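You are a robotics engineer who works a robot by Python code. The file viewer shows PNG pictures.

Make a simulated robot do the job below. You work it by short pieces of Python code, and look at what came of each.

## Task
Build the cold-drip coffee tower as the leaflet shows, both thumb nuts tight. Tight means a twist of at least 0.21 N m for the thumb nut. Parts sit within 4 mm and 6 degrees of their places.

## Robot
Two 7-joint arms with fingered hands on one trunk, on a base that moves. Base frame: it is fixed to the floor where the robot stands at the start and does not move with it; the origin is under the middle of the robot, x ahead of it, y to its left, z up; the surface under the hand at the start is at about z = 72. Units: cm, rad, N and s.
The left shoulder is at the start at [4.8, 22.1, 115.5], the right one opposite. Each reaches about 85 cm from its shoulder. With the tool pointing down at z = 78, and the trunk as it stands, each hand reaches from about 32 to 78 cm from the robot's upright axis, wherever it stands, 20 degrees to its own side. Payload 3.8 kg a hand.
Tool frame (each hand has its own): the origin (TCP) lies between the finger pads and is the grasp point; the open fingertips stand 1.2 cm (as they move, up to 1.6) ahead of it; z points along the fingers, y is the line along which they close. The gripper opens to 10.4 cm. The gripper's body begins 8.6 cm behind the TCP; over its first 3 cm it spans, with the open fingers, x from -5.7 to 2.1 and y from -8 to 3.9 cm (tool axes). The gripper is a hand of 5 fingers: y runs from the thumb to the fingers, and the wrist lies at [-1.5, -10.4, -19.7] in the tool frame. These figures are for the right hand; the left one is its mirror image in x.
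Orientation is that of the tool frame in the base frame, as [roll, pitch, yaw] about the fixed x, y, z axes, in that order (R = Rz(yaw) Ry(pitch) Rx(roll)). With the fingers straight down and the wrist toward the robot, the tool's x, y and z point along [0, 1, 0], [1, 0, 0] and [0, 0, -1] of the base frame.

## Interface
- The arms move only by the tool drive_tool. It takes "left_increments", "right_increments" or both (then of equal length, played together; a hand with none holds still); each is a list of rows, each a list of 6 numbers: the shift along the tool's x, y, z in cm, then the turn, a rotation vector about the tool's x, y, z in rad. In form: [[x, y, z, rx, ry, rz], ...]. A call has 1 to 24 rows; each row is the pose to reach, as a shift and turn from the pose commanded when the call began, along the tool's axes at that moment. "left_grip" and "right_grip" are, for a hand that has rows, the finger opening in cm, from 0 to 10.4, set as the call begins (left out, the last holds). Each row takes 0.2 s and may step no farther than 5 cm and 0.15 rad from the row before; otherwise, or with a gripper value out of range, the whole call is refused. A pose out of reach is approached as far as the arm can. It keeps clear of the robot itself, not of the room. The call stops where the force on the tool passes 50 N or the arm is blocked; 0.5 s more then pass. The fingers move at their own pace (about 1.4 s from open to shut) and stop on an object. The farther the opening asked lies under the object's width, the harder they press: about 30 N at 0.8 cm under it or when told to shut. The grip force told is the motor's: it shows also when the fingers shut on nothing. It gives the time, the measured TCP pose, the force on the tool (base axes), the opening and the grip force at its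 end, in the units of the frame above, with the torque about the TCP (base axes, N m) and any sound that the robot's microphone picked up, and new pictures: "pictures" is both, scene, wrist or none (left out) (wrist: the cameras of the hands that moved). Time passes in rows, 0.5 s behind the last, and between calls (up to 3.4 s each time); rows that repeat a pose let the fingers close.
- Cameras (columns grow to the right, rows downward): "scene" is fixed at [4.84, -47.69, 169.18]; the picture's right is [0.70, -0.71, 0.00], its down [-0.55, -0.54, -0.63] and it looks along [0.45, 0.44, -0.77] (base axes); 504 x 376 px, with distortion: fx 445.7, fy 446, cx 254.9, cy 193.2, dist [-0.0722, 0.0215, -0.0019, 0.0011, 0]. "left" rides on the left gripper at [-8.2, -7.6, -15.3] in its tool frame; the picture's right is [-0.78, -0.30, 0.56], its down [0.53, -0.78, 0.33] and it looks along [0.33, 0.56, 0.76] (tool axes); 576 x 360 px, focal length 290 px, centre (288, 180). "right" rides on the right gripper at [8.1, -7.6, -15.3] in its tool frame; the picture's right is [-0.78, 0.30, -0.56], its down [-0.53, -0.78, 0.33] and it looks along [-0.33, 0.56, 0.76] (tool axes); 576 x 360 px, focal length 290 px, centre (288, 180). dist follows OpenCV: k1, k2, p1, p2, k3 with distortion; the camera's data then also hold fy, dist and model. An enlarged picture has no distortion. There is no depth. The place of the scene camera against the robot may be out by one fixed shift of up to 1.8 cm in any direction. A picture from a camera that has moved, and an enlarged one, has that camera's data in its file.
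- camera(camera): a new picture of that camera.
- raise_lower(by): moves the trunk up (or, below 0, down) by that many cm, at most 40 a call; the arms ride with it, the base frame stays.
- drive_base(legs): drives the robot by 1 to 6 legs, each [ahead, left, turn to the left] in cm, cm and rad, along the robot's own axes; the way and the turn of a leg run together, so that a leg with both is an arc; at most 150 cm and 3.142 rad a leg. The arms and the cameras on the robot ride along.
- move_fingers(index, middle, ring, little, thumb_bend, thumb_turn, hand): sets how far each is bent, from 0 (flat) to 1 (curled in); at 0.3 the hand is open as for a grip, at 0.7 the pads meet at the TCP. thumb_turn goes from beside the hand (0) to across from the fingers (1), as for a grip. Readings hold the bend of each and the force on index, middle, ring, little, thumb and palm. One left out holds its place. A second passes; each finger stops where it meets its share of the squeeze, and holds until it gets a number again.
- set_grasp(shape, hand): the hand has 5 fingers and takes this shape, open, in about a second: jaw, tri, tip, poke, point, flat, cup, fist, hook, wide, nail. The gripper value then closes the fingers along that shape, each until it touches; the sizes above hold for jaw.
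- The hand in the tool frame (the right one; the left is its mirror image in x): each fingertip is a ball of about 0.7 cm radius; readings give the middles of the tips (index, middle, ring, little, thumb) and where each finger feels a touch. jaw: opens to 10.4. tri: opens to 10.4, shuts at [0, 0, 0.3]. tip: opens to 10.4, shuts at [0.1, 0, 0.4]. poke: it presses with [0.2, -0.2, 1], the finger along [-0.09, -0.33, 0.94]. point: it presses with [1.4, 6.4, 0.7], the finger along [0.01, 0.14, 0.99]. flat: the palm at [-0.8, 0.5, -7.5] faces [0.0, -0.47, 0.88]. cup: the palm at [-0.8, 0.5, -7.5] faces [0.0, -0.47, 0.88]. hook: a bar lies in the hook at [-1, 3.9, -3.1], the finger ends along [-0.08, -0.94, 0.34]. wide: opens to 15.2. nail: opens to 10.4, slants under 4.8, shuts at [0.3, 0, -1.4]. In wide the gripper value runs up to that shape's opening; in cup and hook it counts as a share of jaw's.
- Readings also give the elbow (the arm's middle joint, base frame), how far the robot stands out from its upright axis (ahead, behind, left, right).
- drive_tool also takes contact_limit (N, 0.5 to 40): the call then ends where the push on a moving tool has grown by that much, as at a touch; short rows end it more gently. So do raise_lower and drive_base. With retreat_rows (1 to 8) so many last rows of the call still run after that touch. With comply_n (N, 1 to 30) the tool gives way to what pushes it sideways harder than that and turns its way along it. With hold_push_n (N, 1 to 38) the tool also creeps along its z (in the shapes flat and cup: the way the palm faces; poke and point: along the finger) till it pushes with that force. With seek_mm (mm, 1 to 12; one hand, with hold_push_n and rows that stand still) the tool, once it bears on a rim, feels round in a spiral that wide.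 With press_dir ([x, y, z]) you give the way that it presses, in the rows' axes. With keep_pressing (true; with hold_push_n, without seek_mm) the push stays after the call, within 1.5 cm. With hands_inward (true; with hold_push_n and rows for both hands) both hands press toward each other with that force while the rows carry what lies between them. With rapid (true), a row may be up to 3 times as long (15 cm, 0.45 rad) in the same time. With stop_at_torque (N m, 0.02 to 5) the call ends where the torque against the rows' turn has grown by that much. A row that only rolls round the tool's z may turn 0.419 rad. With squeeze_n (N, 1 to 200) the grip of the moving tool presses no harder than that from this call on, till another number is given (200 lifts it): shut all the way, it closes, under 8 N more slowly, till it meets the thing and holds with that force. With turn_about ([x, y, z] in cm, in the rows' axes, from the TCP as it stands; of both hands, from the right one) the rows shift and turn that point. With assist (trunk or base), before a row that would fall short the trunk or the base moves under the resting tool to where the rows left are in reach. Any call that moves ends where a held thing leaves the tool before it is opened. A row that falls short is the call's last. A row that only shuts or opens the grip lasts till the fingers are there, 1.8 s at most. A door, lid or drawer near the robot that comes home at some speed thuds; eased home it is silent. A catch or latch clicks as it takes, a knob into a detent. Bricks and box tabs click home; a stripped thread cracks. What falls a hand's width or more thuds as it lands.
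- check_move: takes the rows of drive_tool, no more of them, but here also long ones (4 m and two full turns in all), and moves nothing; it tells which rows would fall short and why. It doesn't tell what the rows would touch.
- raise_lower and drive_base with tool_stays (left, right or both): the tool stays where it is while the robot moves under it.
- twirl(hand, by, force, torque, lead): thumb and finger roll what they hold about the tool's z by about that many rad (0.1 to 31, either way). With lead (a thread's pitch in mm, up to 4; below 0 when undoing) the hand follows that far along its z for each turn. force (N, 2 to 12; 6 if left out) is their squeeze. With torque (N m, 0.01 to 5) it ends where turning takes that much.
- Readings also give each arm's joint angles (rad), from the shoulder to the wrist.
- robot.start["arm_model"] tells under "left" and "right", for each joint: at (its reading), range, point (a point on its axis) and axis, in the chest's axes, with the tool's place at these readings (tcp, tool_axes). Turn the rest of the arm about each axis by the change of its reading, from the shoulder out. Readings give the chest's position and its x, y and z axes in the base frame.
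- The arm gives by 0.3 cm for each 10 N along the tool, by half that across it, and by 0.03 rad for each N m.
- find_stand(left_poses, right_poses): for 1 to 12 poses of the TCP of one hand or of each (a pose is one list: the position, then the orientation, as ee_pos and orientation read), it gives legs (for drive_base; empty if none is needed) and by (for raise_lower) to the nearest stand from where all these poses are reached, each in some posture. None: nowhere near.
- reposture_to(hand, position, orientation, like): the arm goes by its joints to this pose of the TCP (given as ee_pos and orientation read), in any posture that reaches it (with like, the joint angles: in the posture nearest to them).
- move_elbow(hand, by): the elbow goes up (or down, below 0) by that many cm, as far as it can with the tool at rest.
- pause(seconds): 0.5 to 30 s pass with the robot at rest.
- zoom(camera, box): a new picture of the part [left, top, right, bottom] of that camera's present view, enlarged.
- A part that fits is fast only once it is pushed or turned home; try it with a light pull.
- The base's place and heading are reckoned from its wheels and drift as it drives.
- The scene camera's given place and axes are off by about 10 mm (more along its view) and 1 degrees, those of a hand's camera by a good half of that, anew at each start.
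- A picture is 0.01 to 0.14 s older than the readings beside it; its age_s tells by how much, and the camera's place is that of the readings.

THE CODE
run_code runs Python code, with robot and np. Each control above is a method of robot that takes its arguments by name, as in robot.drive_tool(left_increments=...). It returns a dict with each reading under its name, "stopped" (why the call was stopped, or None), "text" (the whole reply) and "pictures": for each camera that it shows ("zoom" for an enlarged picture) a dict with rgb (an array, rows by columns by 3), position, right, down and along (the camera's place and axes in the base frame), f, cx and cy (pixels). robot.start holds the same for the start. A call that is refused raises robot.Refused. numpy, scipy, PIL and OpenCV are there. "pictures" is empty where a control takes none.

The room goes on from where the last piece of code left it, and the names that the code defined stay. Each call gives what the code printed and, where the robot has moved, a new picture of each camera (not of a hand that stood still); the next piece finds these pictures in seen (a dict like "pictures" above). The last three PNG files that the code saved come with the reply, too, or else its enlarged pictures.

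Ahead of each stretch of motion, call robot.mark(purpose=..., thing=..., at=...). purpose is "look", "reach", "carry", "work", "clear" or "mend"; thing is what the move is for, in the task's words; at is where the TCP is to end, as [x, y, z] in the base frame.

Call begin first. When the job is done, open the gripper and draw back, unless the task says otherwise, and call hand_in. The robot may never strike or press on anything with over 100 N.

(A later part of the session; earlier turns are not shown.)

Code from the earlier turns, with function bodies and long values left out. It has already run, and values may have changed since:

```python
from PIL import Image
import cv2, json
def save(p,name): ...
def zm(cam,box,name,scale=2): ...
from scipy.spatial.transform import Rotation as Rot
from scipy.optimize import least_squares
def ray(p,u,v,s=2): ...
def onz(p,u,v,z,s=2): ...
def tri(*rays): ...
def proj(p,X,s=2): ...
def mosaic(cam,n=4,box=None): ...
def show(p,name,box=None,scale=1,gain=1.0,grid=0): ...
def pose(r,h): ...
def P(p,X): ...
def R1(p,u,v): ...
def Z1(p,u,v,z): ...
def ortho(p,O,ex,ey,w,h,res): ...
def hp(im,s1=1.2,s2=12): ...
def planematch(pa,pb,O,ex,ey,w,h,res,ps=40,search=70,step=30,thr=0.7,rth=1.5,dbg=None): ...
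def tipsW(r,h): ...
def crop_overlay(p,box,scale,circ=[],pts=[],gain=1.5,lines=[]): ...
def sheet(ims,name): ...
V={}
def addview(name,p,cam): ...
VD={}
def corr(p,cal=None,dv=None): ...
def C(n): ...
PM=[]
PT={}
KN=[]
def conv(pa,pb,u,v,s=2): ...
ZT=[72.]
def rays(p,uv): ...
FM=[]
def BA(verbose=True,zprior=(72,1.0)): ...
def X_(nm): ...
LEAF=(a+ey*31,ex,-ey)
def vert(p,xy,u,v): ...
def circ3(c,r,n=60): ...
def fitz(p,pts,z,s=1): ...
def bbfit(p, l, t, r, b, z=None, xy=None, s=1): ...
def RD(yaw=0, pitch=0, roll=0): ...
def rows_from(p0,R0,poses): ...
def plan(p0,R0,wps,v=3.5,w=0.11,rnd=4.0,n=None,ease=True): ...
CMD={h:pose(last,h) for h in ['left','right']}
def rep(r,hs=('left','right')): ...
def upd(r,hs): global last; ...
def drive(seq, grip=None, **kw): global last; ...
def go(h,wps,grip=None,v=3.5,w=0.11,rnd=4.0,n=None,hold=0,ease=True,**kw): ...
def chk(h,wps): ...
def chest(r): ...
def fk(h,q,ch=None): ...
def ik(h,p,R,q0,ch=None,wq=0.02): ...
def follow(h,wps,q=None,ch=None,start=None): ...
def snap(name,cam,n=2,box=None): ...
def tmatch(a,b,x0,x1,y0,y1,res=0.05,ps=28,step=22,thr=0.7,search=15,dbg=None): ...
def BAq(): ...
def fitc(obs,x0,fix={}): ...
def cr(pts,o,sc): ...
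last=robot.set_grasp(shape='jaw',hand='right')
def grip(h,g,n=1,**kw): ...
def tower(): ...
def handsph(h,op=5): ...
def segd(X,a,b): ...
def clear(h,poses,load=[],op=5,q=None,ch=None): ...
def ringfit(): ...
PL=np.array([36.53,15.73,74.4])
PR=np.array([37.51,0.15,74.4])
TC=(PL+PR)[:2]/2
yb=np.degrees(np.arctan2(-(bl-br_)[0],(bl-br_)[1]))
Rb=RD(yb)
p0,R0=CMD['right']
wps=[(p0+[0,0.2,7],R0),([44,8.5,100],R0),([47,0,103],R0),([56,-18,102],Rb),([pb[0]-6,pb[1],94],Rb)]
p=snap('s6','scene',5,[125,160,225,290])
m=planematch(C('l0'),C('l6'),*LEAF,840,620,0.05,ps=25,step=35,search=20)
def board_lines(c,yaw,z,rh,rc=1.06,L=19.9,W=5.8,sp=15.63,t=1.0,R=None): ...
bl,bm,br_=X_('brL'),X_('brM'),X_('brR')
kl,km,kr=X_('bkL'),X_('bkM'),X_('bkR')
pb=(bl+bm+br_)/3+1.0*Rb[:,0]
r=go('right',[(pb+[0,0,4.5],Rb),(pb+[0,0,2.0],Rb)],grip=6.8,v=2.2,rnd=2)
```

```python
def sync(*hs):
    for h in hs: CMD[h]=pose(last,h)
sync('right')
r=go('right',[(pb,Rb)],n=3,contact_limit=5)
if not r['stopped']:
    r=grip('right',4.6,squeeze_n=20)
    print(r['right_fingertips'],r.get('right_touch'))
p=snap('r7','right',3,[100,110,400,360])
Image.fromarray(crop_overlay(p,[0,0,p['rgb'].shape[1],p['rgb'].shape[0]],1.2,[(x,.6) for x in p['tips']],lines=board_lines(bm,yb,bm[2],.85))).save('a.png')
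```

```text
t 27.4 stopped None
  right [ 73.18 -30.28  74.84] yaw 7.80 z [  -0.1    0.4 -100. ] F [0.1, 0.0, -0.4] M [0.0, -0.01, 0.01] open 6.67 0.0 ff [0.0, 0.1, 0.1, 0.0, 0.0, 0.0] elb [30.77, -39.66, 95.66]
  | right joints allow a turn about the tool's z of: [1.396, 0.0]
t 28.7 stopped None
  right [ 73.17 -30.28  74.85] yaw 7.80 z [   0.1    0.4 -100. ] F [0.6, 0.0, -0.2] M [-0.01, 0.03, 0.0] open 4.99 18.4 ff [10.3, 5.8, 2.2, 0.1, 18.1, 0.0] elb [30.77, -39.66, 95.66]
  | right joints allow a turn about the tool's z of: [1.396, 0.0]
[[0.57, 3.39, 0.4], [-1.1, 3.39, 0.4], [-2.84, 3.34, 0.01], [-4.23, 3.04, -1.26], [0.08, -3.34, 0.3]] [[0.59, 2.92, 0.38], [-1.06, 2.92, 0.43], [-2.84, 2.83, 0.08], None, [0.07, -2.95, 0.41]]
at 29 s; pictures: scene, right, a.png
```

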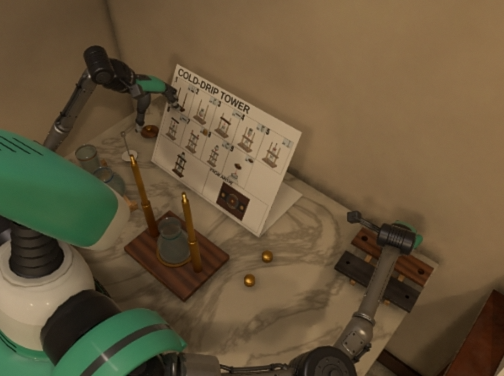

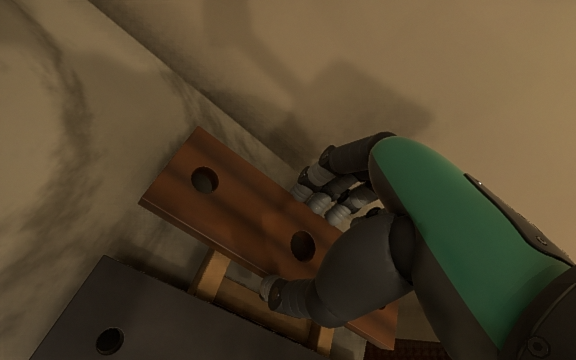

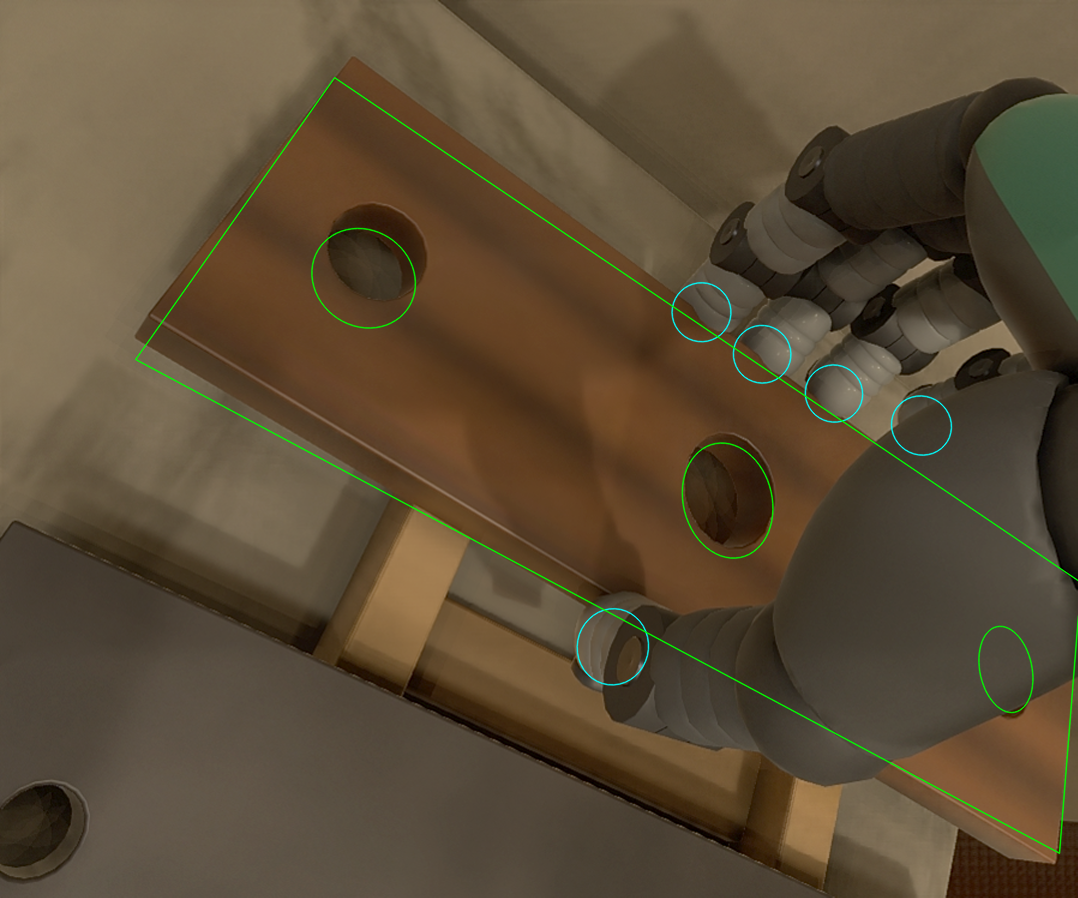

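```python
from scipy.ndimage import map_coordinates
def edgefit(views,model,x0,masks,iters=(14,7,4,3),prior=None,dbg=None):
    # model(x)-> list of polylines (3D); masks: per view function(uv)->bool usable
    x=np.array(x0,float)
    G=[cv2.GaussianBlur(np.log(p['rgb'].astype(np.float32)+10),(0,0),0.9) for p in views]
    for sr in iters:
        obs=[]
        for p,g,mk in zip(views,G,masks):
            Ls=model(x);X=np.vstack([(L[1:]+L[:-1])/2 for L in Ls]);T=np.vstack([L[1:]-L[:-1] for L in Ls])
            uv=P(p,X);t=P(p,X+T*.01)-uv;t/=np.linalg.norm(t,axis=1)[:,None]+1e-12;n=np.stack([-t[:,1],t[:,0]],1)
            ok=(uv[:,0]>sr+3)&(uv[:,1]>sr+3)&(uv[:,0]<g.shape[1]-sr-3)&(uv[:,1]<g.shape[0]-sr-3)&mk(uv)
            ss=np.arange(-sr,sr+.01,.25);prof=0
            for k in [-2,-1,0,1,2]:
                q=uv[:,None,:]+ss[None,:,None]*n[:,None,:]+k*t[:,None,:]-.5
                prof=prof+np.stack([map_coordinates(g[...,c],[q[...,1],q[...,0]],order=1) for c in range(3)],-1)/5
            d=np.linalg.norm(prof[:,4:]-prof[:,:-4],axis=2);dw=d*np.exp(-.5*(ss[2:-2]/sr)**2);j=dw.argmax(1)
            ok&=(d[np.arange(len(j)),j]>0.02)&(j>0)&(j<d.shape[1]-1)
            obs.append((ok,uv+ss[2:-2][j][:,None]*n,n))
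        def f(x):
            Ls=model(x);X=np.vstack([(L[1:]+L[:-1])/2 for L in Ls])
            e=[((P(p,X)-tg)*n).sum(1)[ok] for p,(ok,tg,n) in zip(views,obs)]
            if prior is not None: e.append((x-np.array(x0))/np.array(prior))
            return np.concatenate(e)
        so=least_squares(f,x,loss='cauchy',f_scale=max(0.6,sr/5));x=so.x
    sd=np.sqrt(np.diag(np.linalg.pinv(so.jac.T@so.jac)))
    print('edgefit n',[int(o[0].sum()) for o in obs],'med',np.median(np.abs(so.fun)).round(2),'sd',np.round(sd,3))
    return x
def seg(a,b,n): return np.linspace(np.array(a,float),np.array(b,float),n)
def Rx(x): return Rot.from_euler('xyz',x[3:6],degrees=True).as_matrix()
def board_model(rh,L=19.9,W=5.8,sp=15.63,rc=1.06):
    loc=[seg([W/2,L/2,0],[W/2,-L/2,0],80),seg([-W/2,L/2,0],[-W/2,-L/2,0],80),seg([W/2,L/2,0],[-W/2,L/2,0],30),seg([W/2,-L/2,0],[-W/2,-L/2,0],30)]+[circ3([0,y,0],r,40) for y,r in [(sp/2,rh),(0,rc),(-sp/2,rh)]]
    return lambda x:[x[:3]+l@Rx(x).T for l in loc]
def handmask(p):
    # right/left camera: polygon of the hand, in plain picture pixels
    poly=np.array([(285,178),(305,155),(330,138),(385,128),(576,128),(576,360),(405,360),(412,296),(372,318),(340,338),(300,338),(262,330),(252,300),(262,272),(312,280),(320,250),(335,232),(315,218),(295,204)],float)
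    if p['cam']=='left': poly[:,0]=576-poly[:,0]
    def mk(uv):
        q=(uv-[p['cx'],p['cy']])/p['f']*290+[288,180]
        return np.array([cv2.pointPolygonTest(poly.astype(np.float32),(float(a),float(b)),False)<0 for a,b in q])
    return mk
BM=board_model(.85)
p=C('r6');x6=edgefit([p],BM,[*bm,0,0,yb],[handmask(p)],iters=(5,3,3));print(x6,bm,yb)
p=C('r7')
pts=cr([(352,57),(151,315),(1056,858),(377,252),(728,490)],(0,0),1.2);loc=np.array([[2.9,9.95,0],[-2.9,9.95,0],[-2.9,-9.95,0],[0,7.815,0],[0,0,0]])
def pnp(p,pts,loc,x0): 
    so=least_squares(lambda x:(P(p,x[:3]+loc@Rx(x).T)-pts).ravel(),x0);return so.x,np.abs(so.fun).max()
x,e=pnp(p,pts,loc,[*bm,0,0,yb]);print(x,e)
x7=edgefit([p],BM,x,[handmask(p)],iters=(6,3,3));print(x7)
Image.fromarray(crop_overlay(p,[0,0,p['rgb'].shape[1],p['rgb'].shape[0]],1.2,lines=BM(x7))).save('a.png')
```

```text
edgefit n [243] med 0.04 sd [0.02 0.01 0.03 0.22 0.2  0.12]
[ 73.18 -31.34  75.     0.34   0.99   8.25] [ 73.24 -31.34  74.89] 8.096566850432199
[ 73.42 -31.24  74.92   0.79   3.07   6.14] 1.2447083720313685
edgefit n [194] med 0.24 sd [0.01 0.   0.01 0.16 0.19 0.07]
[ 73.36 -31.23  75.02   0.32   1.48   5.75]
at 29 s; pictures: a.png
```

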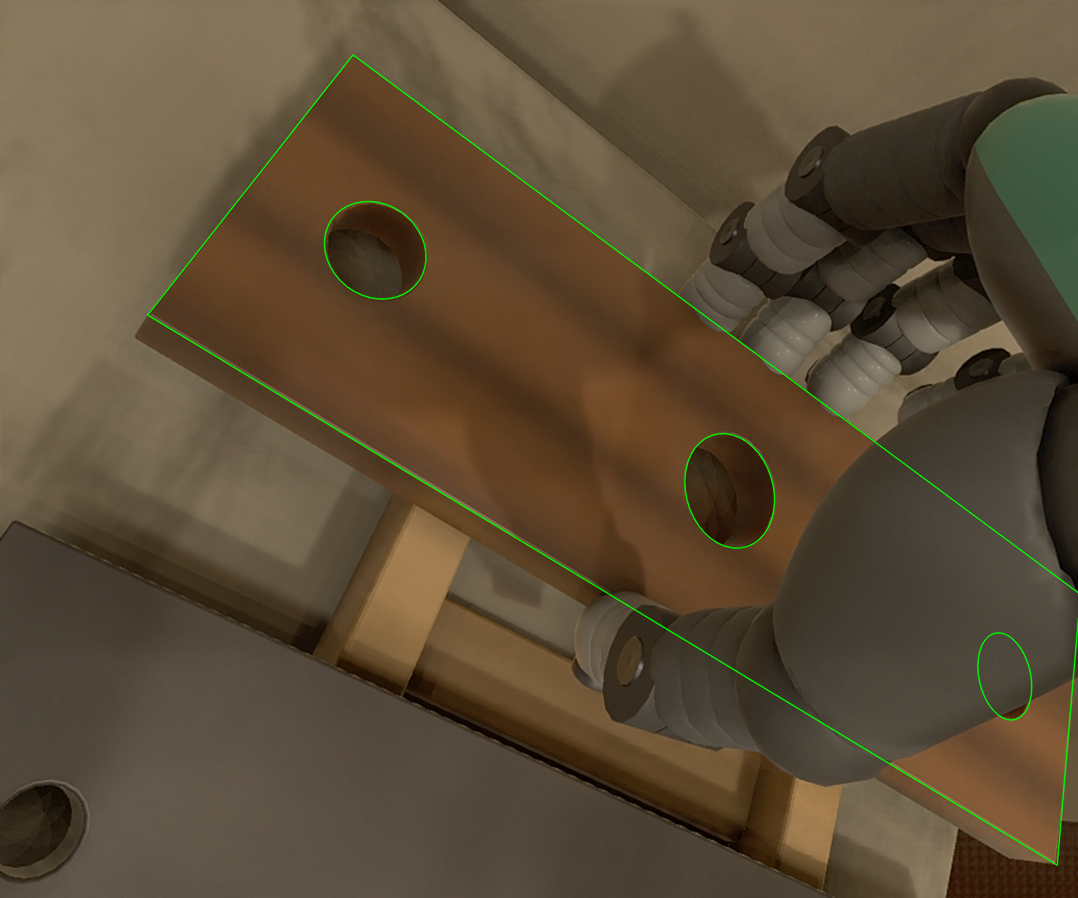

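```python
vs=[C('r6'),C('r0'),C('s0')];mk=[handmask(vs[0]),handmask(vs[1]),lambda uv:np.ones(len(uv),bool)]
xd=edgefit(vs,lambda x:board_model(x[4],x[5],x[6],x[7],x[8])(np.array([x[0],x[1],x[2],0,0,x[3]])),[*bm,yb,.85,19.9,5.8,15.63,1.06],mk,iters=(4,3,3));print(np.round(xd,3))
BM=board_model(*xd[4:])
p=C('r6');x6=edgefit([p],BM,[*bm,0,0,yb],[handmask(p)],iters=(5,3,3));print(x6)
p=C('r7');x7=edgefit([p],BM,x7,[handmask(p)],iters=(4,3,3));print(x7)
def inhand(x,tool):
    p,R=tool;return R.T@(x[:3]-p),R.T@Rx(x)
def toolfor(ih,c,Rw):
    R=Rw@ih[1].T;return np.array(c,float)-R@ih[0],R
IH=inhand(x7,V['r7']['tool']);print(IH[0],Rot.from_matrix(RD(0)@IH[1]).as_euler('xyz',degrees=True))
yt=np.degrees(np.arctan2(-(PL-PR)[0],(PL-PR)[1]));print(yt)
S=C('s0b')
print([vert(S,PL,*u) for u in [(254,384),(182,142),(169,96)]]);print([vert(S,PR,*u) for u in [(537,604),(494,369),(485,323)]])
sync('right');p0,R0=CMD['right']
chk('right',[(p0+[-0.5,0,4],R0),([63,-27,86],R0)])
```

```text
edgefit n [244, 311, 333] med 0.25 sd [0.01 0.   0.01 0.03 0.01 0.01 0.01 0.01 0.01]
[ 73.24 -31.36  74.88   8.07   0.82  19.95   5.78  15.58   1.04]
edgefit n [244] med 0.01 sd [0.02 0.01 0.03 0.2  0.2  0.11]
[ 73.22 -31.36  74.94   0.14   0.25   8.17]
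edgefit n [199] med 0.2 sd [0.01 0.   0.01 0.11 0.19 0.05]
[ 73.39 -31.25  74.97   0.08   0.49   5.67]
[-0.99  0.08 -0.12] [-0.16  0.57 -2.14]
3.599228875302484
[(array([36.49, 15.75, 86.99]), [0.05, 0.05]), (array([ 36.49,  15.75, 100.51]), [0.04, 0.04]), (array([ 36.5 ,  15.74, 102.77]), [0.03, 0.03])]
[(array([37.48,  0.17, 86.91]), [0.04, 0.04]), (array([ 37.49,   0.16, 100.5 ]), [0.02, 0.02]), (array([ 37.48,   0.17, 102.83]), [0.03, 0.03])]
every row is in reach
right fingertips at the last pose, as now bent (base frame): [[66.4, -26.0, 85.6], [66.6, -27.7, 85.6], [66.7, -29.4, 86.0], [66.6, -30.8, 87.2], [59.7, -27.4, 85.7]]
at 29 s; pictures: scene
```

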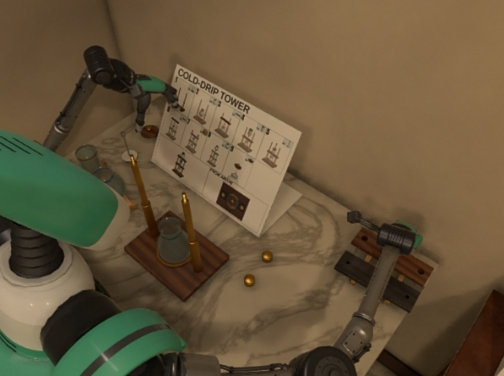

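```python
def RZ(y): return Rot.from_euler('z',y,degrees=True).as_matrix()
pt,Rt=toolfor(IH,[*TC,104.6],RZ(yt))
robot.mark(purpose='carry',thing='brown middle board',at=[float(pt[0]),float(pt[1]),87.9])
r=go('right',[(p0+[-0.3,0,4],R0),([61,-26,86],R0)],v=2.8,rnd=2.5)
print(r['right_fingertips'])
if not r['stopped']:
    r=robot.raise_lower(by=10);upd(r,['left','right']);print(r['chest position'],r['right_joint angles'])
    wps=[([48,-12,106],Rt),(pt+[1,-1,2],Rt),(pt,Rt)]
    chk('right',wps)
    clear('right',plan(*CMD['right'],wps),load=[[x,y,.4,.6] for x in (-11,-8,-4,0,4,7,9) for y in (-2.4,0,2.4)])
```

```text
t 31.0 stopped None
  right [ 61.09 -25.88  86.04] yaw 7.57 z [   0.1    0.5 -100. ] F [-0.6, 0.5, -1.0] M [0.01, 0.0, 0.0] open 5.05 16.6 ff [9.1, 5.4, 2.1, 0.0, 16.7, 0.0] elb [23.9, -46.46, 99.48]
  | right joints allow a turn about the tool's z of: [2.793, -0.175]
[[0.55, 3.26, 0.37], [-1.08, 3.29, 0.36], [-2.84, 3.34, 0.01], [-4.23, 3.04, -1.26], [-0.12, -3.38, 0.31]]
t 32.8 stopped None
  left [ 52.61  29.51 104.89] yaw -0.10 z [  -0.7   -0.1 -100. ] F [-0.7, 0.7, 1.1] M [0.02, 0.0, 0.07] open 10.38 0.0 ff [0.1, 0.0, 0.0, 0.0, 0.0, 0.0] elb [21.31, 42.28, 101.66]
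  right [ 61.26 -26.07  95.81] yaw 7.75 z [  -0.1   -0.2 -100. ] F [0.3, 0.3, -1.7] M [0.02, -0.01, -0.03] open 5.05 16.8 ff [9.3, 5.3, 2.1, 0.0, 16.7, 0.0] elb [22.67, -44.36, 109.47]
[1.01, -0.05, 116.0] [1.3, 0.96, -1.033, 1.642, -2.08, 1.204, -2.656]
every row is in reach
right fingertips at the last pose, as now bent (base frame): [[39.9, 9.8, 104.4], [40.1, 8.2, 104.4], [40.2, 6.5, 104.8], [40.0, 5.0, 106.0], [33.3, 8.5, 104.4]]
{'PL': (0.6, 15, 30), 'PR': (0.7, 15, 18), 'wall': (15.1, 0, 10), 'ikerr': (-0.0, 15, 0), 'leaf': (13.8, 1, 34)} qmin [ 1.3   0.15 -1.24  1.69 -2.21  1.23 -2.62] qmax [ 1.62  0.98 -1.    2.18 -2.09  1.98 -1.58]
at 33 s; pictures: scene, right, left
```

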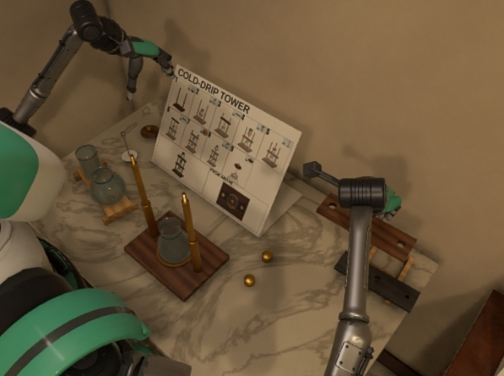

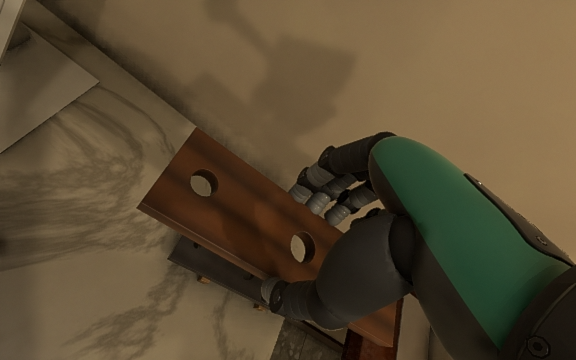

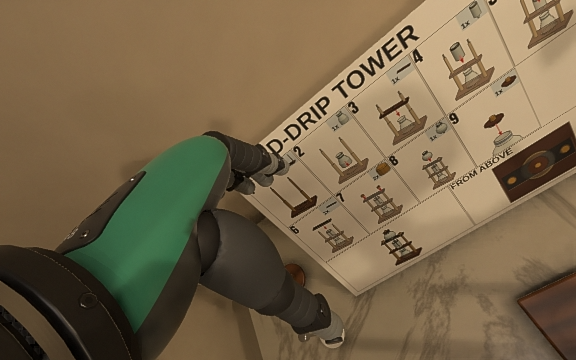

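```python
def inworld(ih,tool):
    p,R=tool;return np.r_[p+R@ih[0],Rot.from_matrix(R@ih[1]).as_euler('xyz',degrees=True)]
p=snap('r8','right',3,[110,110,420,360]);q=snap('s8','scene',4,[310,185,425,270])
x=inworld(IH,p['tool']);print(x)
x8=edgefit([p],BM,x,[handmask(p)],iters=(8,4,3));print(x8)
def smask(q,polys):
    def mk(uv): return np.array([all(cv2.pointPolygonTest(np.array(pl,np.float32),(float(a),float(b)),False)<0 for pl in polys) for a,b in uv])
    return mk
Image.fromarray(crop_overlay(q,[0,0,q['rgb'].shape[1],q['rgb'].shape[0]],2,lines=BM(x8))).save('a.png')
IH=inhand(x8,p['tool']);print(IH[0],Rot.from_matrix(RD(0)@IH[1]).as_euler('xyz',degrees=True))
```

```text
[ 61.47 -27.04  95.93  -0.27   0.66   5.61]
edgefit n [190] med 0.17 sd [0.01 0.   0.02 0.12 0.22 0.06]
[ 61.44 -26.97  95.94   0.79   1.54   7.19]
[-0.92  0.06 -0.13] [ 0.91  1.45 -0.55]
at 33 s; pictures: a.png
```

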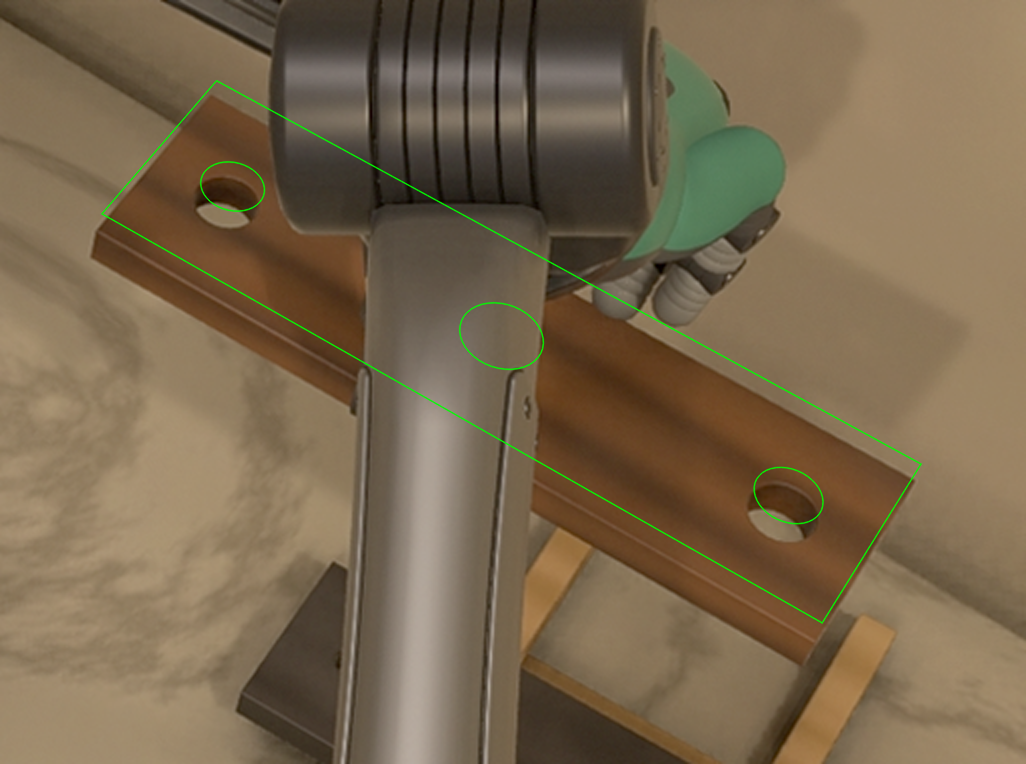

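```python
print(last['robot x, y, heading'],V['s8']['position'],V['s8']['along'],V['s0']['position'],V['s0']['along'])
def offs(a,b,x0,x1,y0,y1,res=0.05,thr=.7):
    m=planematch(C(a),C(b),[x1,y1,ZT[0]],[0,-1,0],[-1,0,0],int((y1-y0)/res),int((x1-x0)/res),res,ps=28,step=22,thr=thr,search=20)
    if m is None: print(a,b,None);return
    XA=np.array([Z1(C(a),*u,ZT[0]) for u in m[0]]);XB=np.array([Z1(C(b),*u,ZT[0]) for u in m[1]])
    print(a,b,len(XA),'at',XA.mean(0),'d',np.round((XB-XA).mean(0),3),np.round((XB-XA).std(0),3))
snap('s8b','scene',3,[150,100,450,376]);snap('r8b','right',2)
offs('s0','s8b',25,80,-40,5);offs('s7','s8b',25,80,-40,5);offs('s0','s7',25,80,-40,5);offs('r0','r8b',50,82,-40,0);offs('s8b','r8b',50,82,-40,0)
print({k:np.round(np.r_[v[:3],np.degrees(v[3:])],2) for k,v in VD.items()})
```

```text
[0.0, -0.12, 0.002] [  4.84 -47.69 169.18] [ 0.45  0.44 -0.77] [  4.84 -47.69 169.18] [ 0.45  0.44 -0.77]
s0 s8b 345 at [ 45.93 -11.49  72.13] d [ 0.01 -0.01  0.  ] [0.02 0.02 0.  ]
s7 s8b 562 at [ 49.98 -13.05  72.13] d [-0.  0. -0.] [0.01 0.01 0.  ]
s0 s7 394 at [ 50.56 -12.63  72.13] d [ 0.01 -0.01  0.  ] [0.02 0.02 0.  ]
r0 r8b 196 at [ 61.38 -18.16  72.13] d [ 0.32  0.05 -0.  ] [0.03 0.04 0.  ]
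s8b r8b 155 at [ 61.42 -14.85  72.13] d [ 0.33  0.07 -0.  ] [0.02 0.03 0.  ]
{'s0': array([-0.,  0.,  0., -0., -0.,  0.]), 'r0': array([ 0.04,  0.04,  0.03, -0.04,  0.15, -0.01]), 'l0': array([-0.01,  0.1 , -0.02, -0.03,  0.03,  0.03]), 's0b': array([ 0., -0., -0.,  0.,  0.,  0.]), 's0c': array([-0.,  0., -0., -0., -0.,  0.]), 's0d': array([ 0.,  0., -0., -0.,  0.,  0.]), 'r1': array([-0.01, -0.02,  0.01,  0.02, -0.04,  0.03]), 's1': array([-0., -0.,  0.,  0., -0.,  0.]), 'r1b': array([ 0., -0., -0.,  0.,  0.,  0.]), 's1b': array([-0., -0., -0., -0., -0., -0.]), 's2': array([ 0., -0.,  0.,  0., -0., -0.]), 'r2': array([ 0., -0.,  0.,  0.,  0.,  0.]), 'r3': array([-0.,  0.,  0., -0., -0., -0.]), 'r4': array([-0.05,  0.01, -0.01,  0.  , -0.04, -0.05]), 's4': array([-0., -0., -0.,  0.,  0., -0.]), 'r5': array([-0., -0., -0., -0., -0., -0.]), 's5': array([ 0.,  0., -0., -0.,  0.,  0.]), 's6': array([-0., -0.,  0.,  0., -0.,  0.]), 'r6': array([ 0.01, -0.02, -0.03,  0.02, -0.01,  0.01]), 'l6': array([ 0.  , -0.11,  0.01,  0.03, -0.03, -0.03]), 's7': array([ 0., -0.,  0.,  0.,  0., -0.])}
at 33 s; pictures: 264_zoom.png, 265_zoom.png, 266_zoom.png
```

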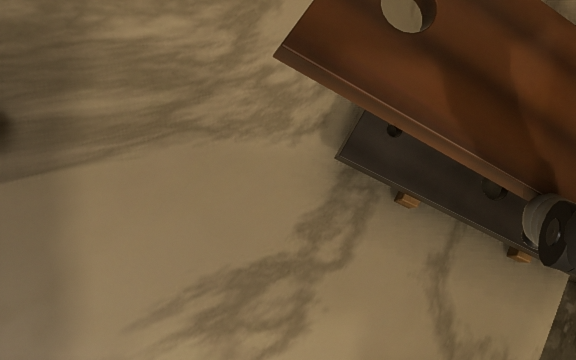

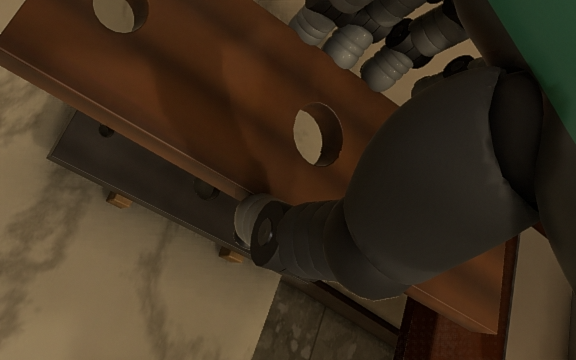

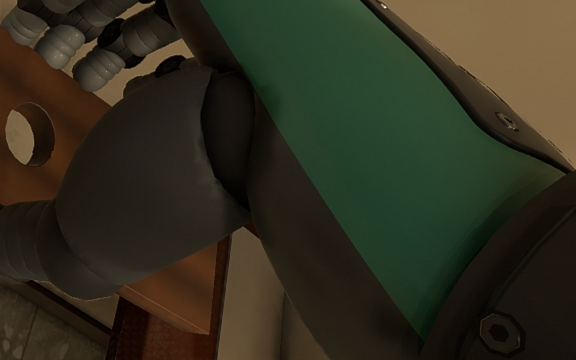

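```python
z=robot.camera(camera='right');print([k for k in z.keys()]);print(z['text'][:600])
def camtool(p,tool): 
    return tool[1].T@(np.array(p['position'])-tool[0]),tool[1].T@np.array(p['along'])
print(camtool(z['pictures']['right'],pose(last,'right')),z['pictures']['right']['position'],z['pictures']['right'].get('age_s'))
for n in ['r1','r4','r6','r7','r8','r8b']: print(n,camtool(V[n],V[n]['tool']),V[n]['position'])
print(fk('right',last['right_joint angles'])[0],last['right_ee_pos'],last['chest position'],last['chest axes'])
```

```text
['stopped', 'text', 'taken', 'pictures']
taken
(array([  8.28,  -7.71, -15.42]), array([-0.34,  0.56,  0.76])) [ 52.52 -18.87 111.23] 0.078
r1 (array([  7.99,  -7.91, -15.45]), array([-0.33,  0.56,  0.76])) [ 31.8  -13.25  96.48]
r4 (array([  8.  ,  -7.81, -15.35]), array([-0.34,  0.55,  0.76])) [28.21 14.99 99.69]
r6 (array([  8.05,  -7.72, -15.25]), array([-0.34,  0.56,  0.76])) [ 57.95 -23.52  99.47]
r7 (array([  8.16,  -7.67, -15.41]), array([-0.34,  0.55,  0.76])) [ 64.45 -23.3   90.28]
r8 (array([  8.28,  -7.71, -15.42]), array([-0.34,  0.56,  0.76])) [ 52.52 -18.87 111.23]
r8b (array([  8.28,  -7.71, -15.42]), array([-0.34,  0.56,  0.76])) [ 52.52 -18.87 111.23]
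[ 61.22 -26.04  95.93] [61.26, -26.07, 95.81] [1.01, -0.05, 116.0] [[0.9909, 0.0, -0.1345], [0.0, 1.0, 0.0], [0.1345, 0.0, 0.9909]]
at 33 s; pictures: none, as the robot has not moved
```

```python
MT={}
for h,n in [('right','r0'),('left','l0')]:
    tp=pose(robot.start,h);v=V[n];Rc=np.stack([v['right'],v['down'],v['along']],1);U,_,Wt=np.linalg.svd(Rc)
    MT[h]=(tp[1].T@(v['position']-tp[0]),tp[1].T@U@Wt);print(MT[h])
def vtool(n):
    v=corr(V[n],np.zeros(6),VD.get(n));m=MT[V[n]['cam']]
    R=np.stack([v['right'],v['down'],v['along']],1)@m[1].T;return v['position']-R@m[0],R
for n in ['r1','r4','r6','r7','r8']: print(n,vtool(n)[0],V[n]['tool'][0],np.degrees(Rot.from_matrix(vtool(n)[1]@V[n]['tool'][1].T).as_rotvec()))
IH=inhand(x8,vtool('r8'));print(IH[0],Rot.from_matrix(RD(0)@IH[1]).as_euler('xyz',degrees=True))
pt,Rt=toolfor(IH,[*TC,104.7],RZ(yt))
CMD['right']=vtool('r8')
wps=[([48,-12,106],Rt),(pt+[1,-1,2],Rt),(pt,Rt)]
r=go('right',wps,v=3.0)
p=snap('r9','right',3);q=snap('s9','scene',6,[110,125,215,235])
show(p,'a.png',box=[0,100,1300,1080],gain=1.6,scale=0.9);show(q,'b.png',gain=1.6,scale=1.3)
```

```text
(array([  8.19,  -7.71, -15.27]), array([[-0.78, -0.54, -0.33],
       [ 0.3 , -0.78,  0.55],
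       [-0.56,  0.33,  0.76]]))
(array([ -8.14,  -7.48, -15.18]), array([[-0.78,  0.53,  0.34],
       [-0.29, -0.78,  0.55],
       [ 0.56,  0.33,  0.76]]))
r1 [ 40.86 -19.88  81.2 ] [ 40.99 -19.71  81.02] [ 0.15 -0.1  -0.01]
r4 [37.18  8.29 84.4 ] [37.28  8.48 84.33] [ 0.02 -0.09 -0.16]
r6 [ 66.91 -30.55  84.35] [ 66.84 -30.4   84.29] [-0.07 -0.22 -0.04]
r7 [ 73.23 -30.33  75.02] [ 73.17 -30.28  74.85] [-0.03 -0.12 -0.14]
r8 [ 61.28 -26.02  96.01] [ 61.26 -26.07  95.81] [-0.12 -0.17 -0.05]
[-0.97  0.03  0.08] [ 1.05  1.61 -0.5 ]
t 36.9 stopped None
  right [ 36.7    9.07 105.18] yaw 4.33 z [   2.8   -1.3 -100. ] F [-0.4, 0.7, -1.0] M [0.04, 0.03, -0.03] open 5.01 14.9 ff [8.2, 4.5, 2.3, 0.0, 14.9, 0.1] elb [32.5, -25.24, 124.22]
  | right joints allow a turn about the tool's z of: [5.236, -1.222]
at 37 s; pictures: scene, right, a.png, b.png
```

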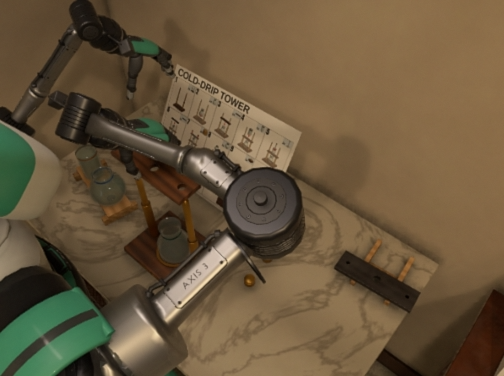

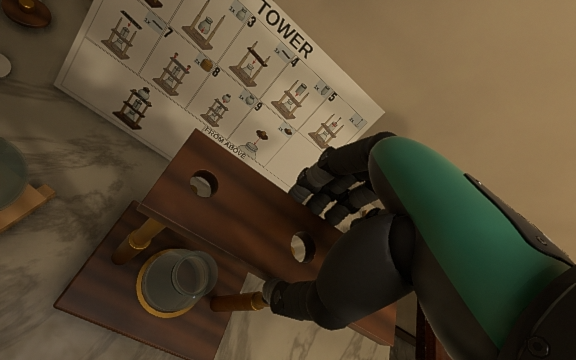

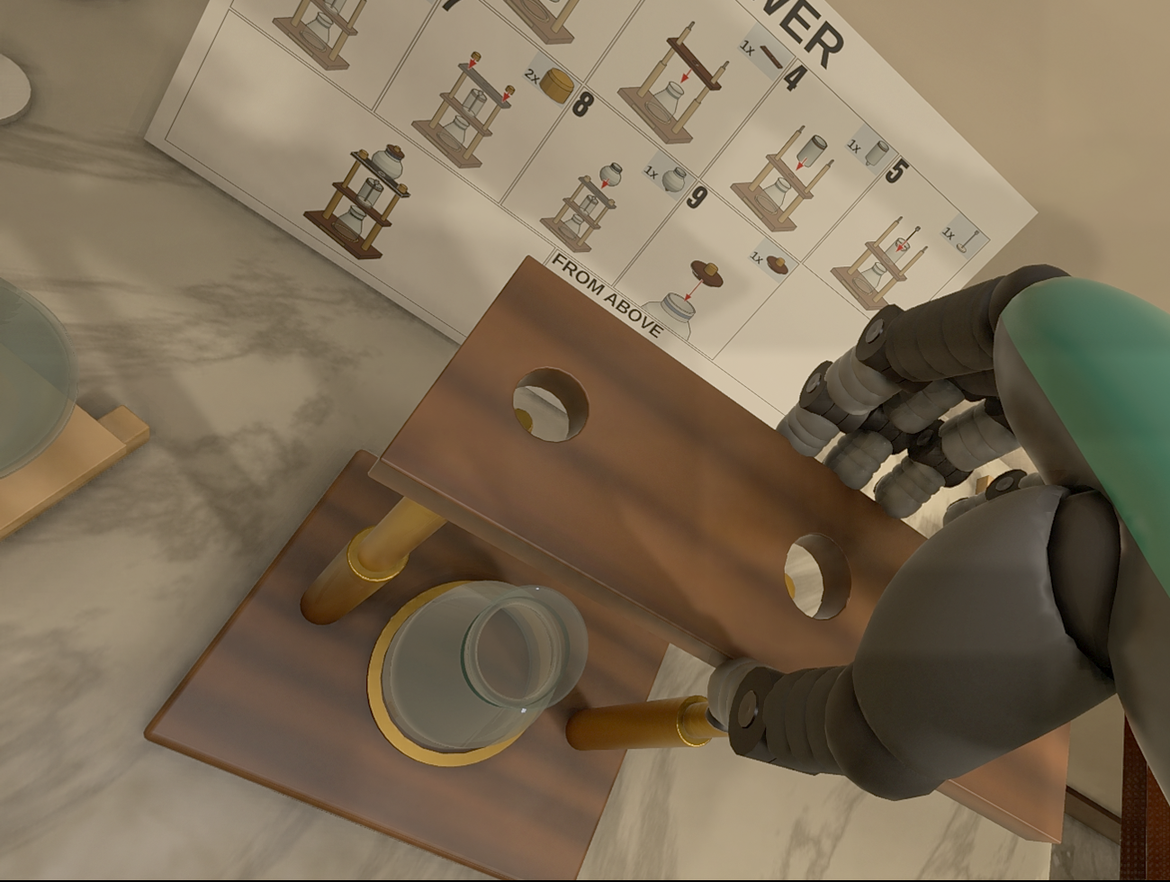

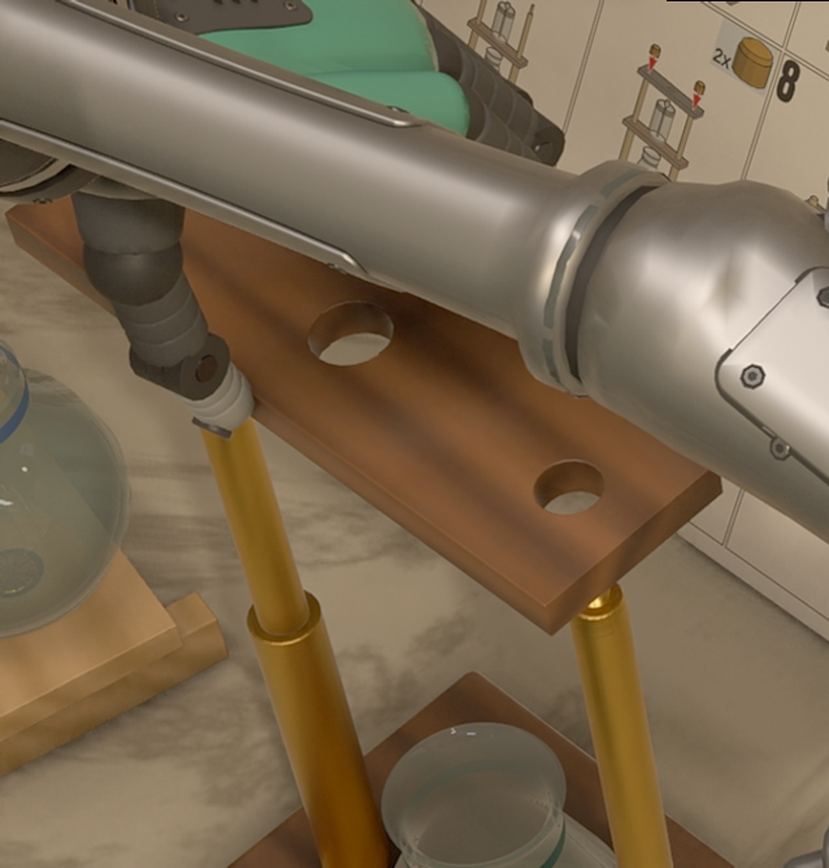

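```python
def lmatch(a,b,step=35):
    m=planematch(C(a),C(b),*LEAF,840,620,0.05,ps=25,step=step,search=20); print(a,b,'leaf',None if m is None else len(m[0]))
    if m is not None: FM.append((a,b,*m))
def BAq():
    used=set([x for m in PM+FM for x in m[:2]]+[k[0] for k in KN]+[n for o in PT.values() for n in o])
    keep={n:V.pop(n) for n in list(V) if n not in used}
    for n,v in V.items():
        if v['cam']!='scene': v['sg']=[.1,.1,.1,.002,.002,.002]
    try: info=BA(False)
    finally: V.update(keep)
    for n in keep:
        if V[n]['cam']=='scene' or 'same' not in V[n]: VD.pop(n,None)
        else: VD[n]=VD[V[n]['same']]
    print([(k[1]+k[2],float(v)) for k,v in info.items() if isinstance(k,tuple)][-6:]);return info
tmatch('s0','r9',25,60,5,48);tmatch('l0','r9',38,60,10,48,thr=0.6);tmatch('r4','r9',20,60,10,48);lmatch('s7','r9');lmatch('l0','r9');lmatch('s0','r9');lmatch('r0','r9',25)
tmatch('s8b','r8b',50,82,-40,0)
BAq()
print({k:np.round(np.r_[v[:3],np.degrees(v[3:])],2) for k,v in VD.items() if k[0]!='s'})
def cyl_sil(p,c,z0,z1,r,n=30):
    d=np.array(c[:2])-p['position'][:2];D=np.linalg.norm(d);d/=D;t=np.array([-d[1],d[0]]);a=np.arcsin(r/D)
    return [seg([*(c[:2]+r*(sg*t*np.cos(a)-d*np.sin(a))),z0],[*(c[:2]+r*(sg*t*np.cos(a)-d*np.sin(a))),z1],n) for sg in (1,-1)]
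def tower_lines(p,pl,pr):
    L=[]
    for c in (pl,pr):
        L+=cyl_sil(p,c,74.4,87.0,1.08)+cyl_sil(p,c,87,100.5,.75)+cyl_sil(p,c,100.5,102.8,.39)+[circ3([*c[:2],87.0],1.08),circ3([*c[:2],100.5],.75),circ3([*c[:2],102.8],.39)]
    return L
p=C('r9');q=C('s9')
x=inworld(IH,vtool('r9'));print(x)
xa=edgefit([p],BM,x,[handmask(p)],iters=(8,4,3));print(xa)
qm=smask(q,[cr([(0,0),(829,0),(829,540),(715,470),(520,380),(515,335),(185,212),(260,400),(230,445),(185,425),(70,270),(70,195),(0,195)],(0,0),1.3)])
xb=edgefit([p,q],BM,xa,[handmask(p),qm],iters=(8,4,3));print(xb)
Image.fromarray(crop_overlay(p,[250,320,900,980],1.6,lines=BM(xb)+tower_lines(p,PL,PR))).save('a.png')
Image.fromarray(crop_overlay(q,[0,100,638,668],1.6,lines=BM(xb)+tower_lines(q,PL,PR))).save('b.png')
```

```text
s0 r9 83
l0 r9 94
r4 r9 112
s7 r9 leaf 160
l0 r9 leaf 145
s0 r9 leaf 132
r0 r9 leaf 34
s8b r8b 156
scene [ 1.86 -1.04  2.17] [0.52 0.29 0.06] sd [0.14 0.09 0.12] [0.05 0.07 0.06]
left [-0.6  -0.32 -1.38] [0.01 0.05 0.09] sd [0.09 0.1  0.11] [0.11 0.11 0.1 ]
right [-0.4  -0.25 -0.53] [ 0.55  0.44 -0.65] sd [0.07 0.06 0.08] [0.08 0.08 0.07]
table 72.07 0.11
[('s0l6', 0.006), ('l0l6', 0.005), ('s7r9', 0.012), ('l0r9', 0.008), ('s0r9', 0.008), ('r0r9', 0.005)]
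{'r0': array([0.12, 0.02, 0.04, 0.02, 0.1 , 0.01]), 'l0': array([-0.02,  0.11, -0.05,  0.  ,  0.03,  0.03]), 'r1': array([ 0.01, -0.11,  0.03,  0.01, -0.05,  0.  ]), 'r4': array([-0.07, -0.05, -0.02,  0.03,  0.  , -0.07]), 'r6': array([ 0.06, -0.13, -0.  ,  0.01, -0.05,  0.  ]), 'l6': array([-0.01, -0.14,  0.01, -0.  , -0.03, -0.02]), 'r8b': array([-0.06,  0.15, -0.02, -0.04, -0.08, -0.03]), 'r9': array([-0.07,  0.12, -0.04, -0.01,  0.1 ,  0.05])}
[ 36.71   7.91 105.21   0.22  -0.1    3.68]
edgefit n [196] med 0.34 sd [0.01 0.01 0.02 0.14 0.26 0.06]
[ 36.66   7.88 105.15   0.22  -0.02   4.24]
edgefit n [183, 159] med 0.38 sd [0.01 0.   0.01 0.1  0.2  0.05]
[ 36.69   7.87 105.02   0.45  -0.8    4.11]
at 37 s; pictures: a.png, b.png
```

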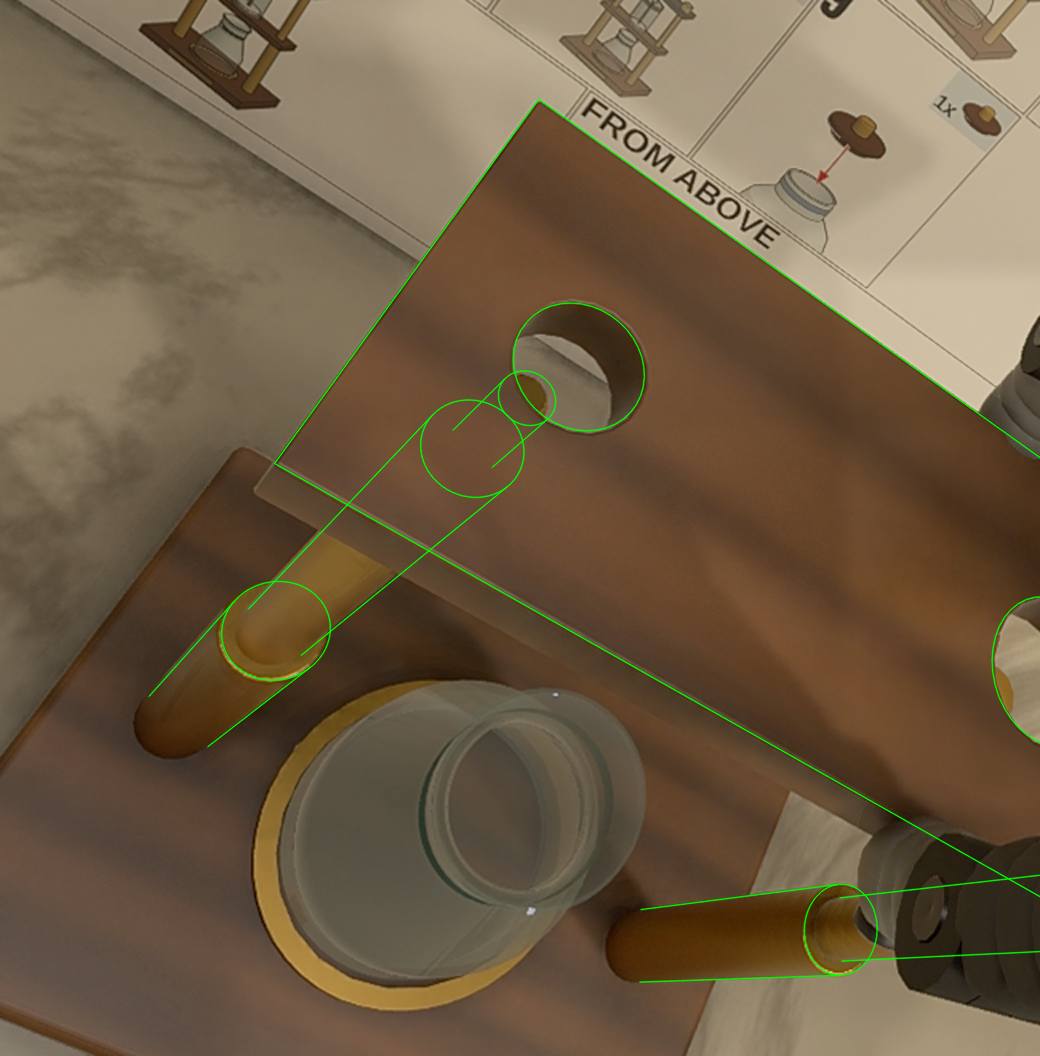

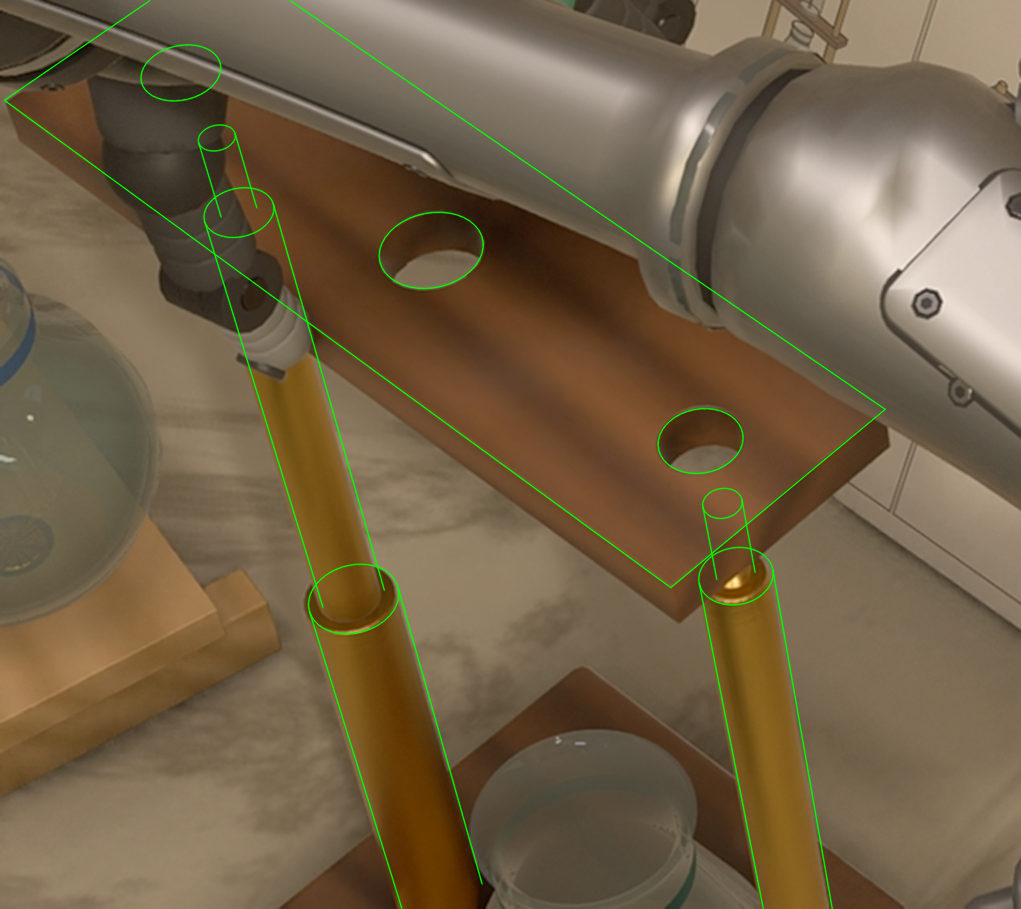

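```python
def edgefit2(views,model,x0,masks,iters=(6,4,3)):
    # model(x,k,p) per view
    x=np.array(x0,float)
    G=[cv2.GaussianBlur(np.log(p['rgb'].astype(np.float32)+10),(0,0),0.9) for p in views]
    mid=lambda Ls:np.vstack([(L[1:]+L[:-1])/2 for L in Ls])
    for sr in iters:
        obs=[]
        for k,(p,g,mk) in enumerate(zip(views,G,masks)):
            Ls=model(x,k,p);X=mid(Ls);T=np.vstack([L[1:]-L[:-1] for L in Ls])
            front=((X-p['position'])@p['along'])>3
            uv=P(p,X);t=P(p,X+T*.01)-uv;t/=np.linalg.norm(t,axis=1)[:,None]+1e-12;n=np.stack([-t[:,1],t[:,0]],1)
            ok=front&(uv[:,0]>sr+8)&(uv[:,1]>sr+8)&(uv[:,0]<g.shape[1]-sr-8)&(uv[:,1]<g.shape[0]-sr-8)&(mk(uv) if mk else True)
            ss=np.arange(-sr,sr+.01,.25);prof=0
            for kk in [-2,-1,0,1,2]:
                qq=uv[:,None,:]+ss[None,:,None]*n[:,None,:]+kk*t[:,None,:]-.5
                prof=prof+np.stack([map_coordinates(g[...,c],[qq[...,1],qq[...,0]],order=1) for c in range(3)],-1)/5
            d=np.linalg.norm(prof[:,4:]-prof[:,:-4],axis=2);dw=d*np.exp(-.5*(ss[2:-2]/sr)**2);j=dw.argmax(1)
            ok&=(d[np.arange(len(j)),j]>0.015)&(j>0)&(j<d.shape[1]-1)
            obs.append((ok,uv+ss[2:-2][j][:,None]*n,n))
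        def f(x,cat=True):
            e=[((P(p,mid(model(x,k,p)))-tg)*n).sum(1)[ok] for k,(p,(ok,tg,n)) in enumerate(zip(views,obs))]
            return np.concatenate(e) if cat else e
        so=least_squares(f,x,loss='cauchy',f_scale=max(0.6,sr/5));x=so.x
    sd=np.sqrt(np.diag(np.linalg.pinv(so.jac.T@so.jac)))
    print('n',[int(o[0].sum()) for o in obs],'med',[float(np.median(np.abs(e)).round(2)) if len(e) else None for e in f(x,False)],'sd',np.round(sd,3))
    return x
def postmodel(x,k,p):
    L=[]
    for j,c in enumerate((x[0:2],x[2:4])):
        L+=cyl_sil(p,c,75,86.5,x[4])
        if k==0 or (k==1 and j==0): L+=cyl_sil(p,c,88,100 if k==0 else 96,x[5])
        if k==2 and j==0: L+=cyl_sil(p,c,88.5,92,x[5],10)
    return L
vs=[C('s0b'),C('r4'),C('r9')]
xp=edgefit2(vs,postmodel,[*PL[:2],*PR[:2],1.08,.75],[None,handmask(vs[1]),handmask(vs[2])]);print(np.round(xp,3),np.linalg.norm(xp[:2]-xp[2:4]))
PL[:2]=xp[:2];PR[:2]=xp[2:4];TC=(PL+PR)[:2]/2;yt=np.degrees(np.arctan2(-(PL-PR)[0],(PL-PR)[1]));print(TC,yt)
for xx in (xa,xb):
    R=Rx(xx);print([ (xx[:3]+R@[0,y,-1]) for y in (7.79,-7.79)])
```

```text
n [232, 122, 133] med [0.48, 0.22, 0.27] sd [0.01 0.   0.01 0.01 0.   0.  ]
[36.47 15.8  37.49  0.21  1.08  0.74] 15.625264611349502
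[36.98  8.01] 3.732688215350113
[array([ 36.08,  15.65, 104.18]), array([ 37.23,   0.11, 104.12])]
[array([ 36.15,  15.65, 104.08]), array([ 37.27,   0.11, 103.96])]
at 37 s; pictures: none, as the robot has not moved
```

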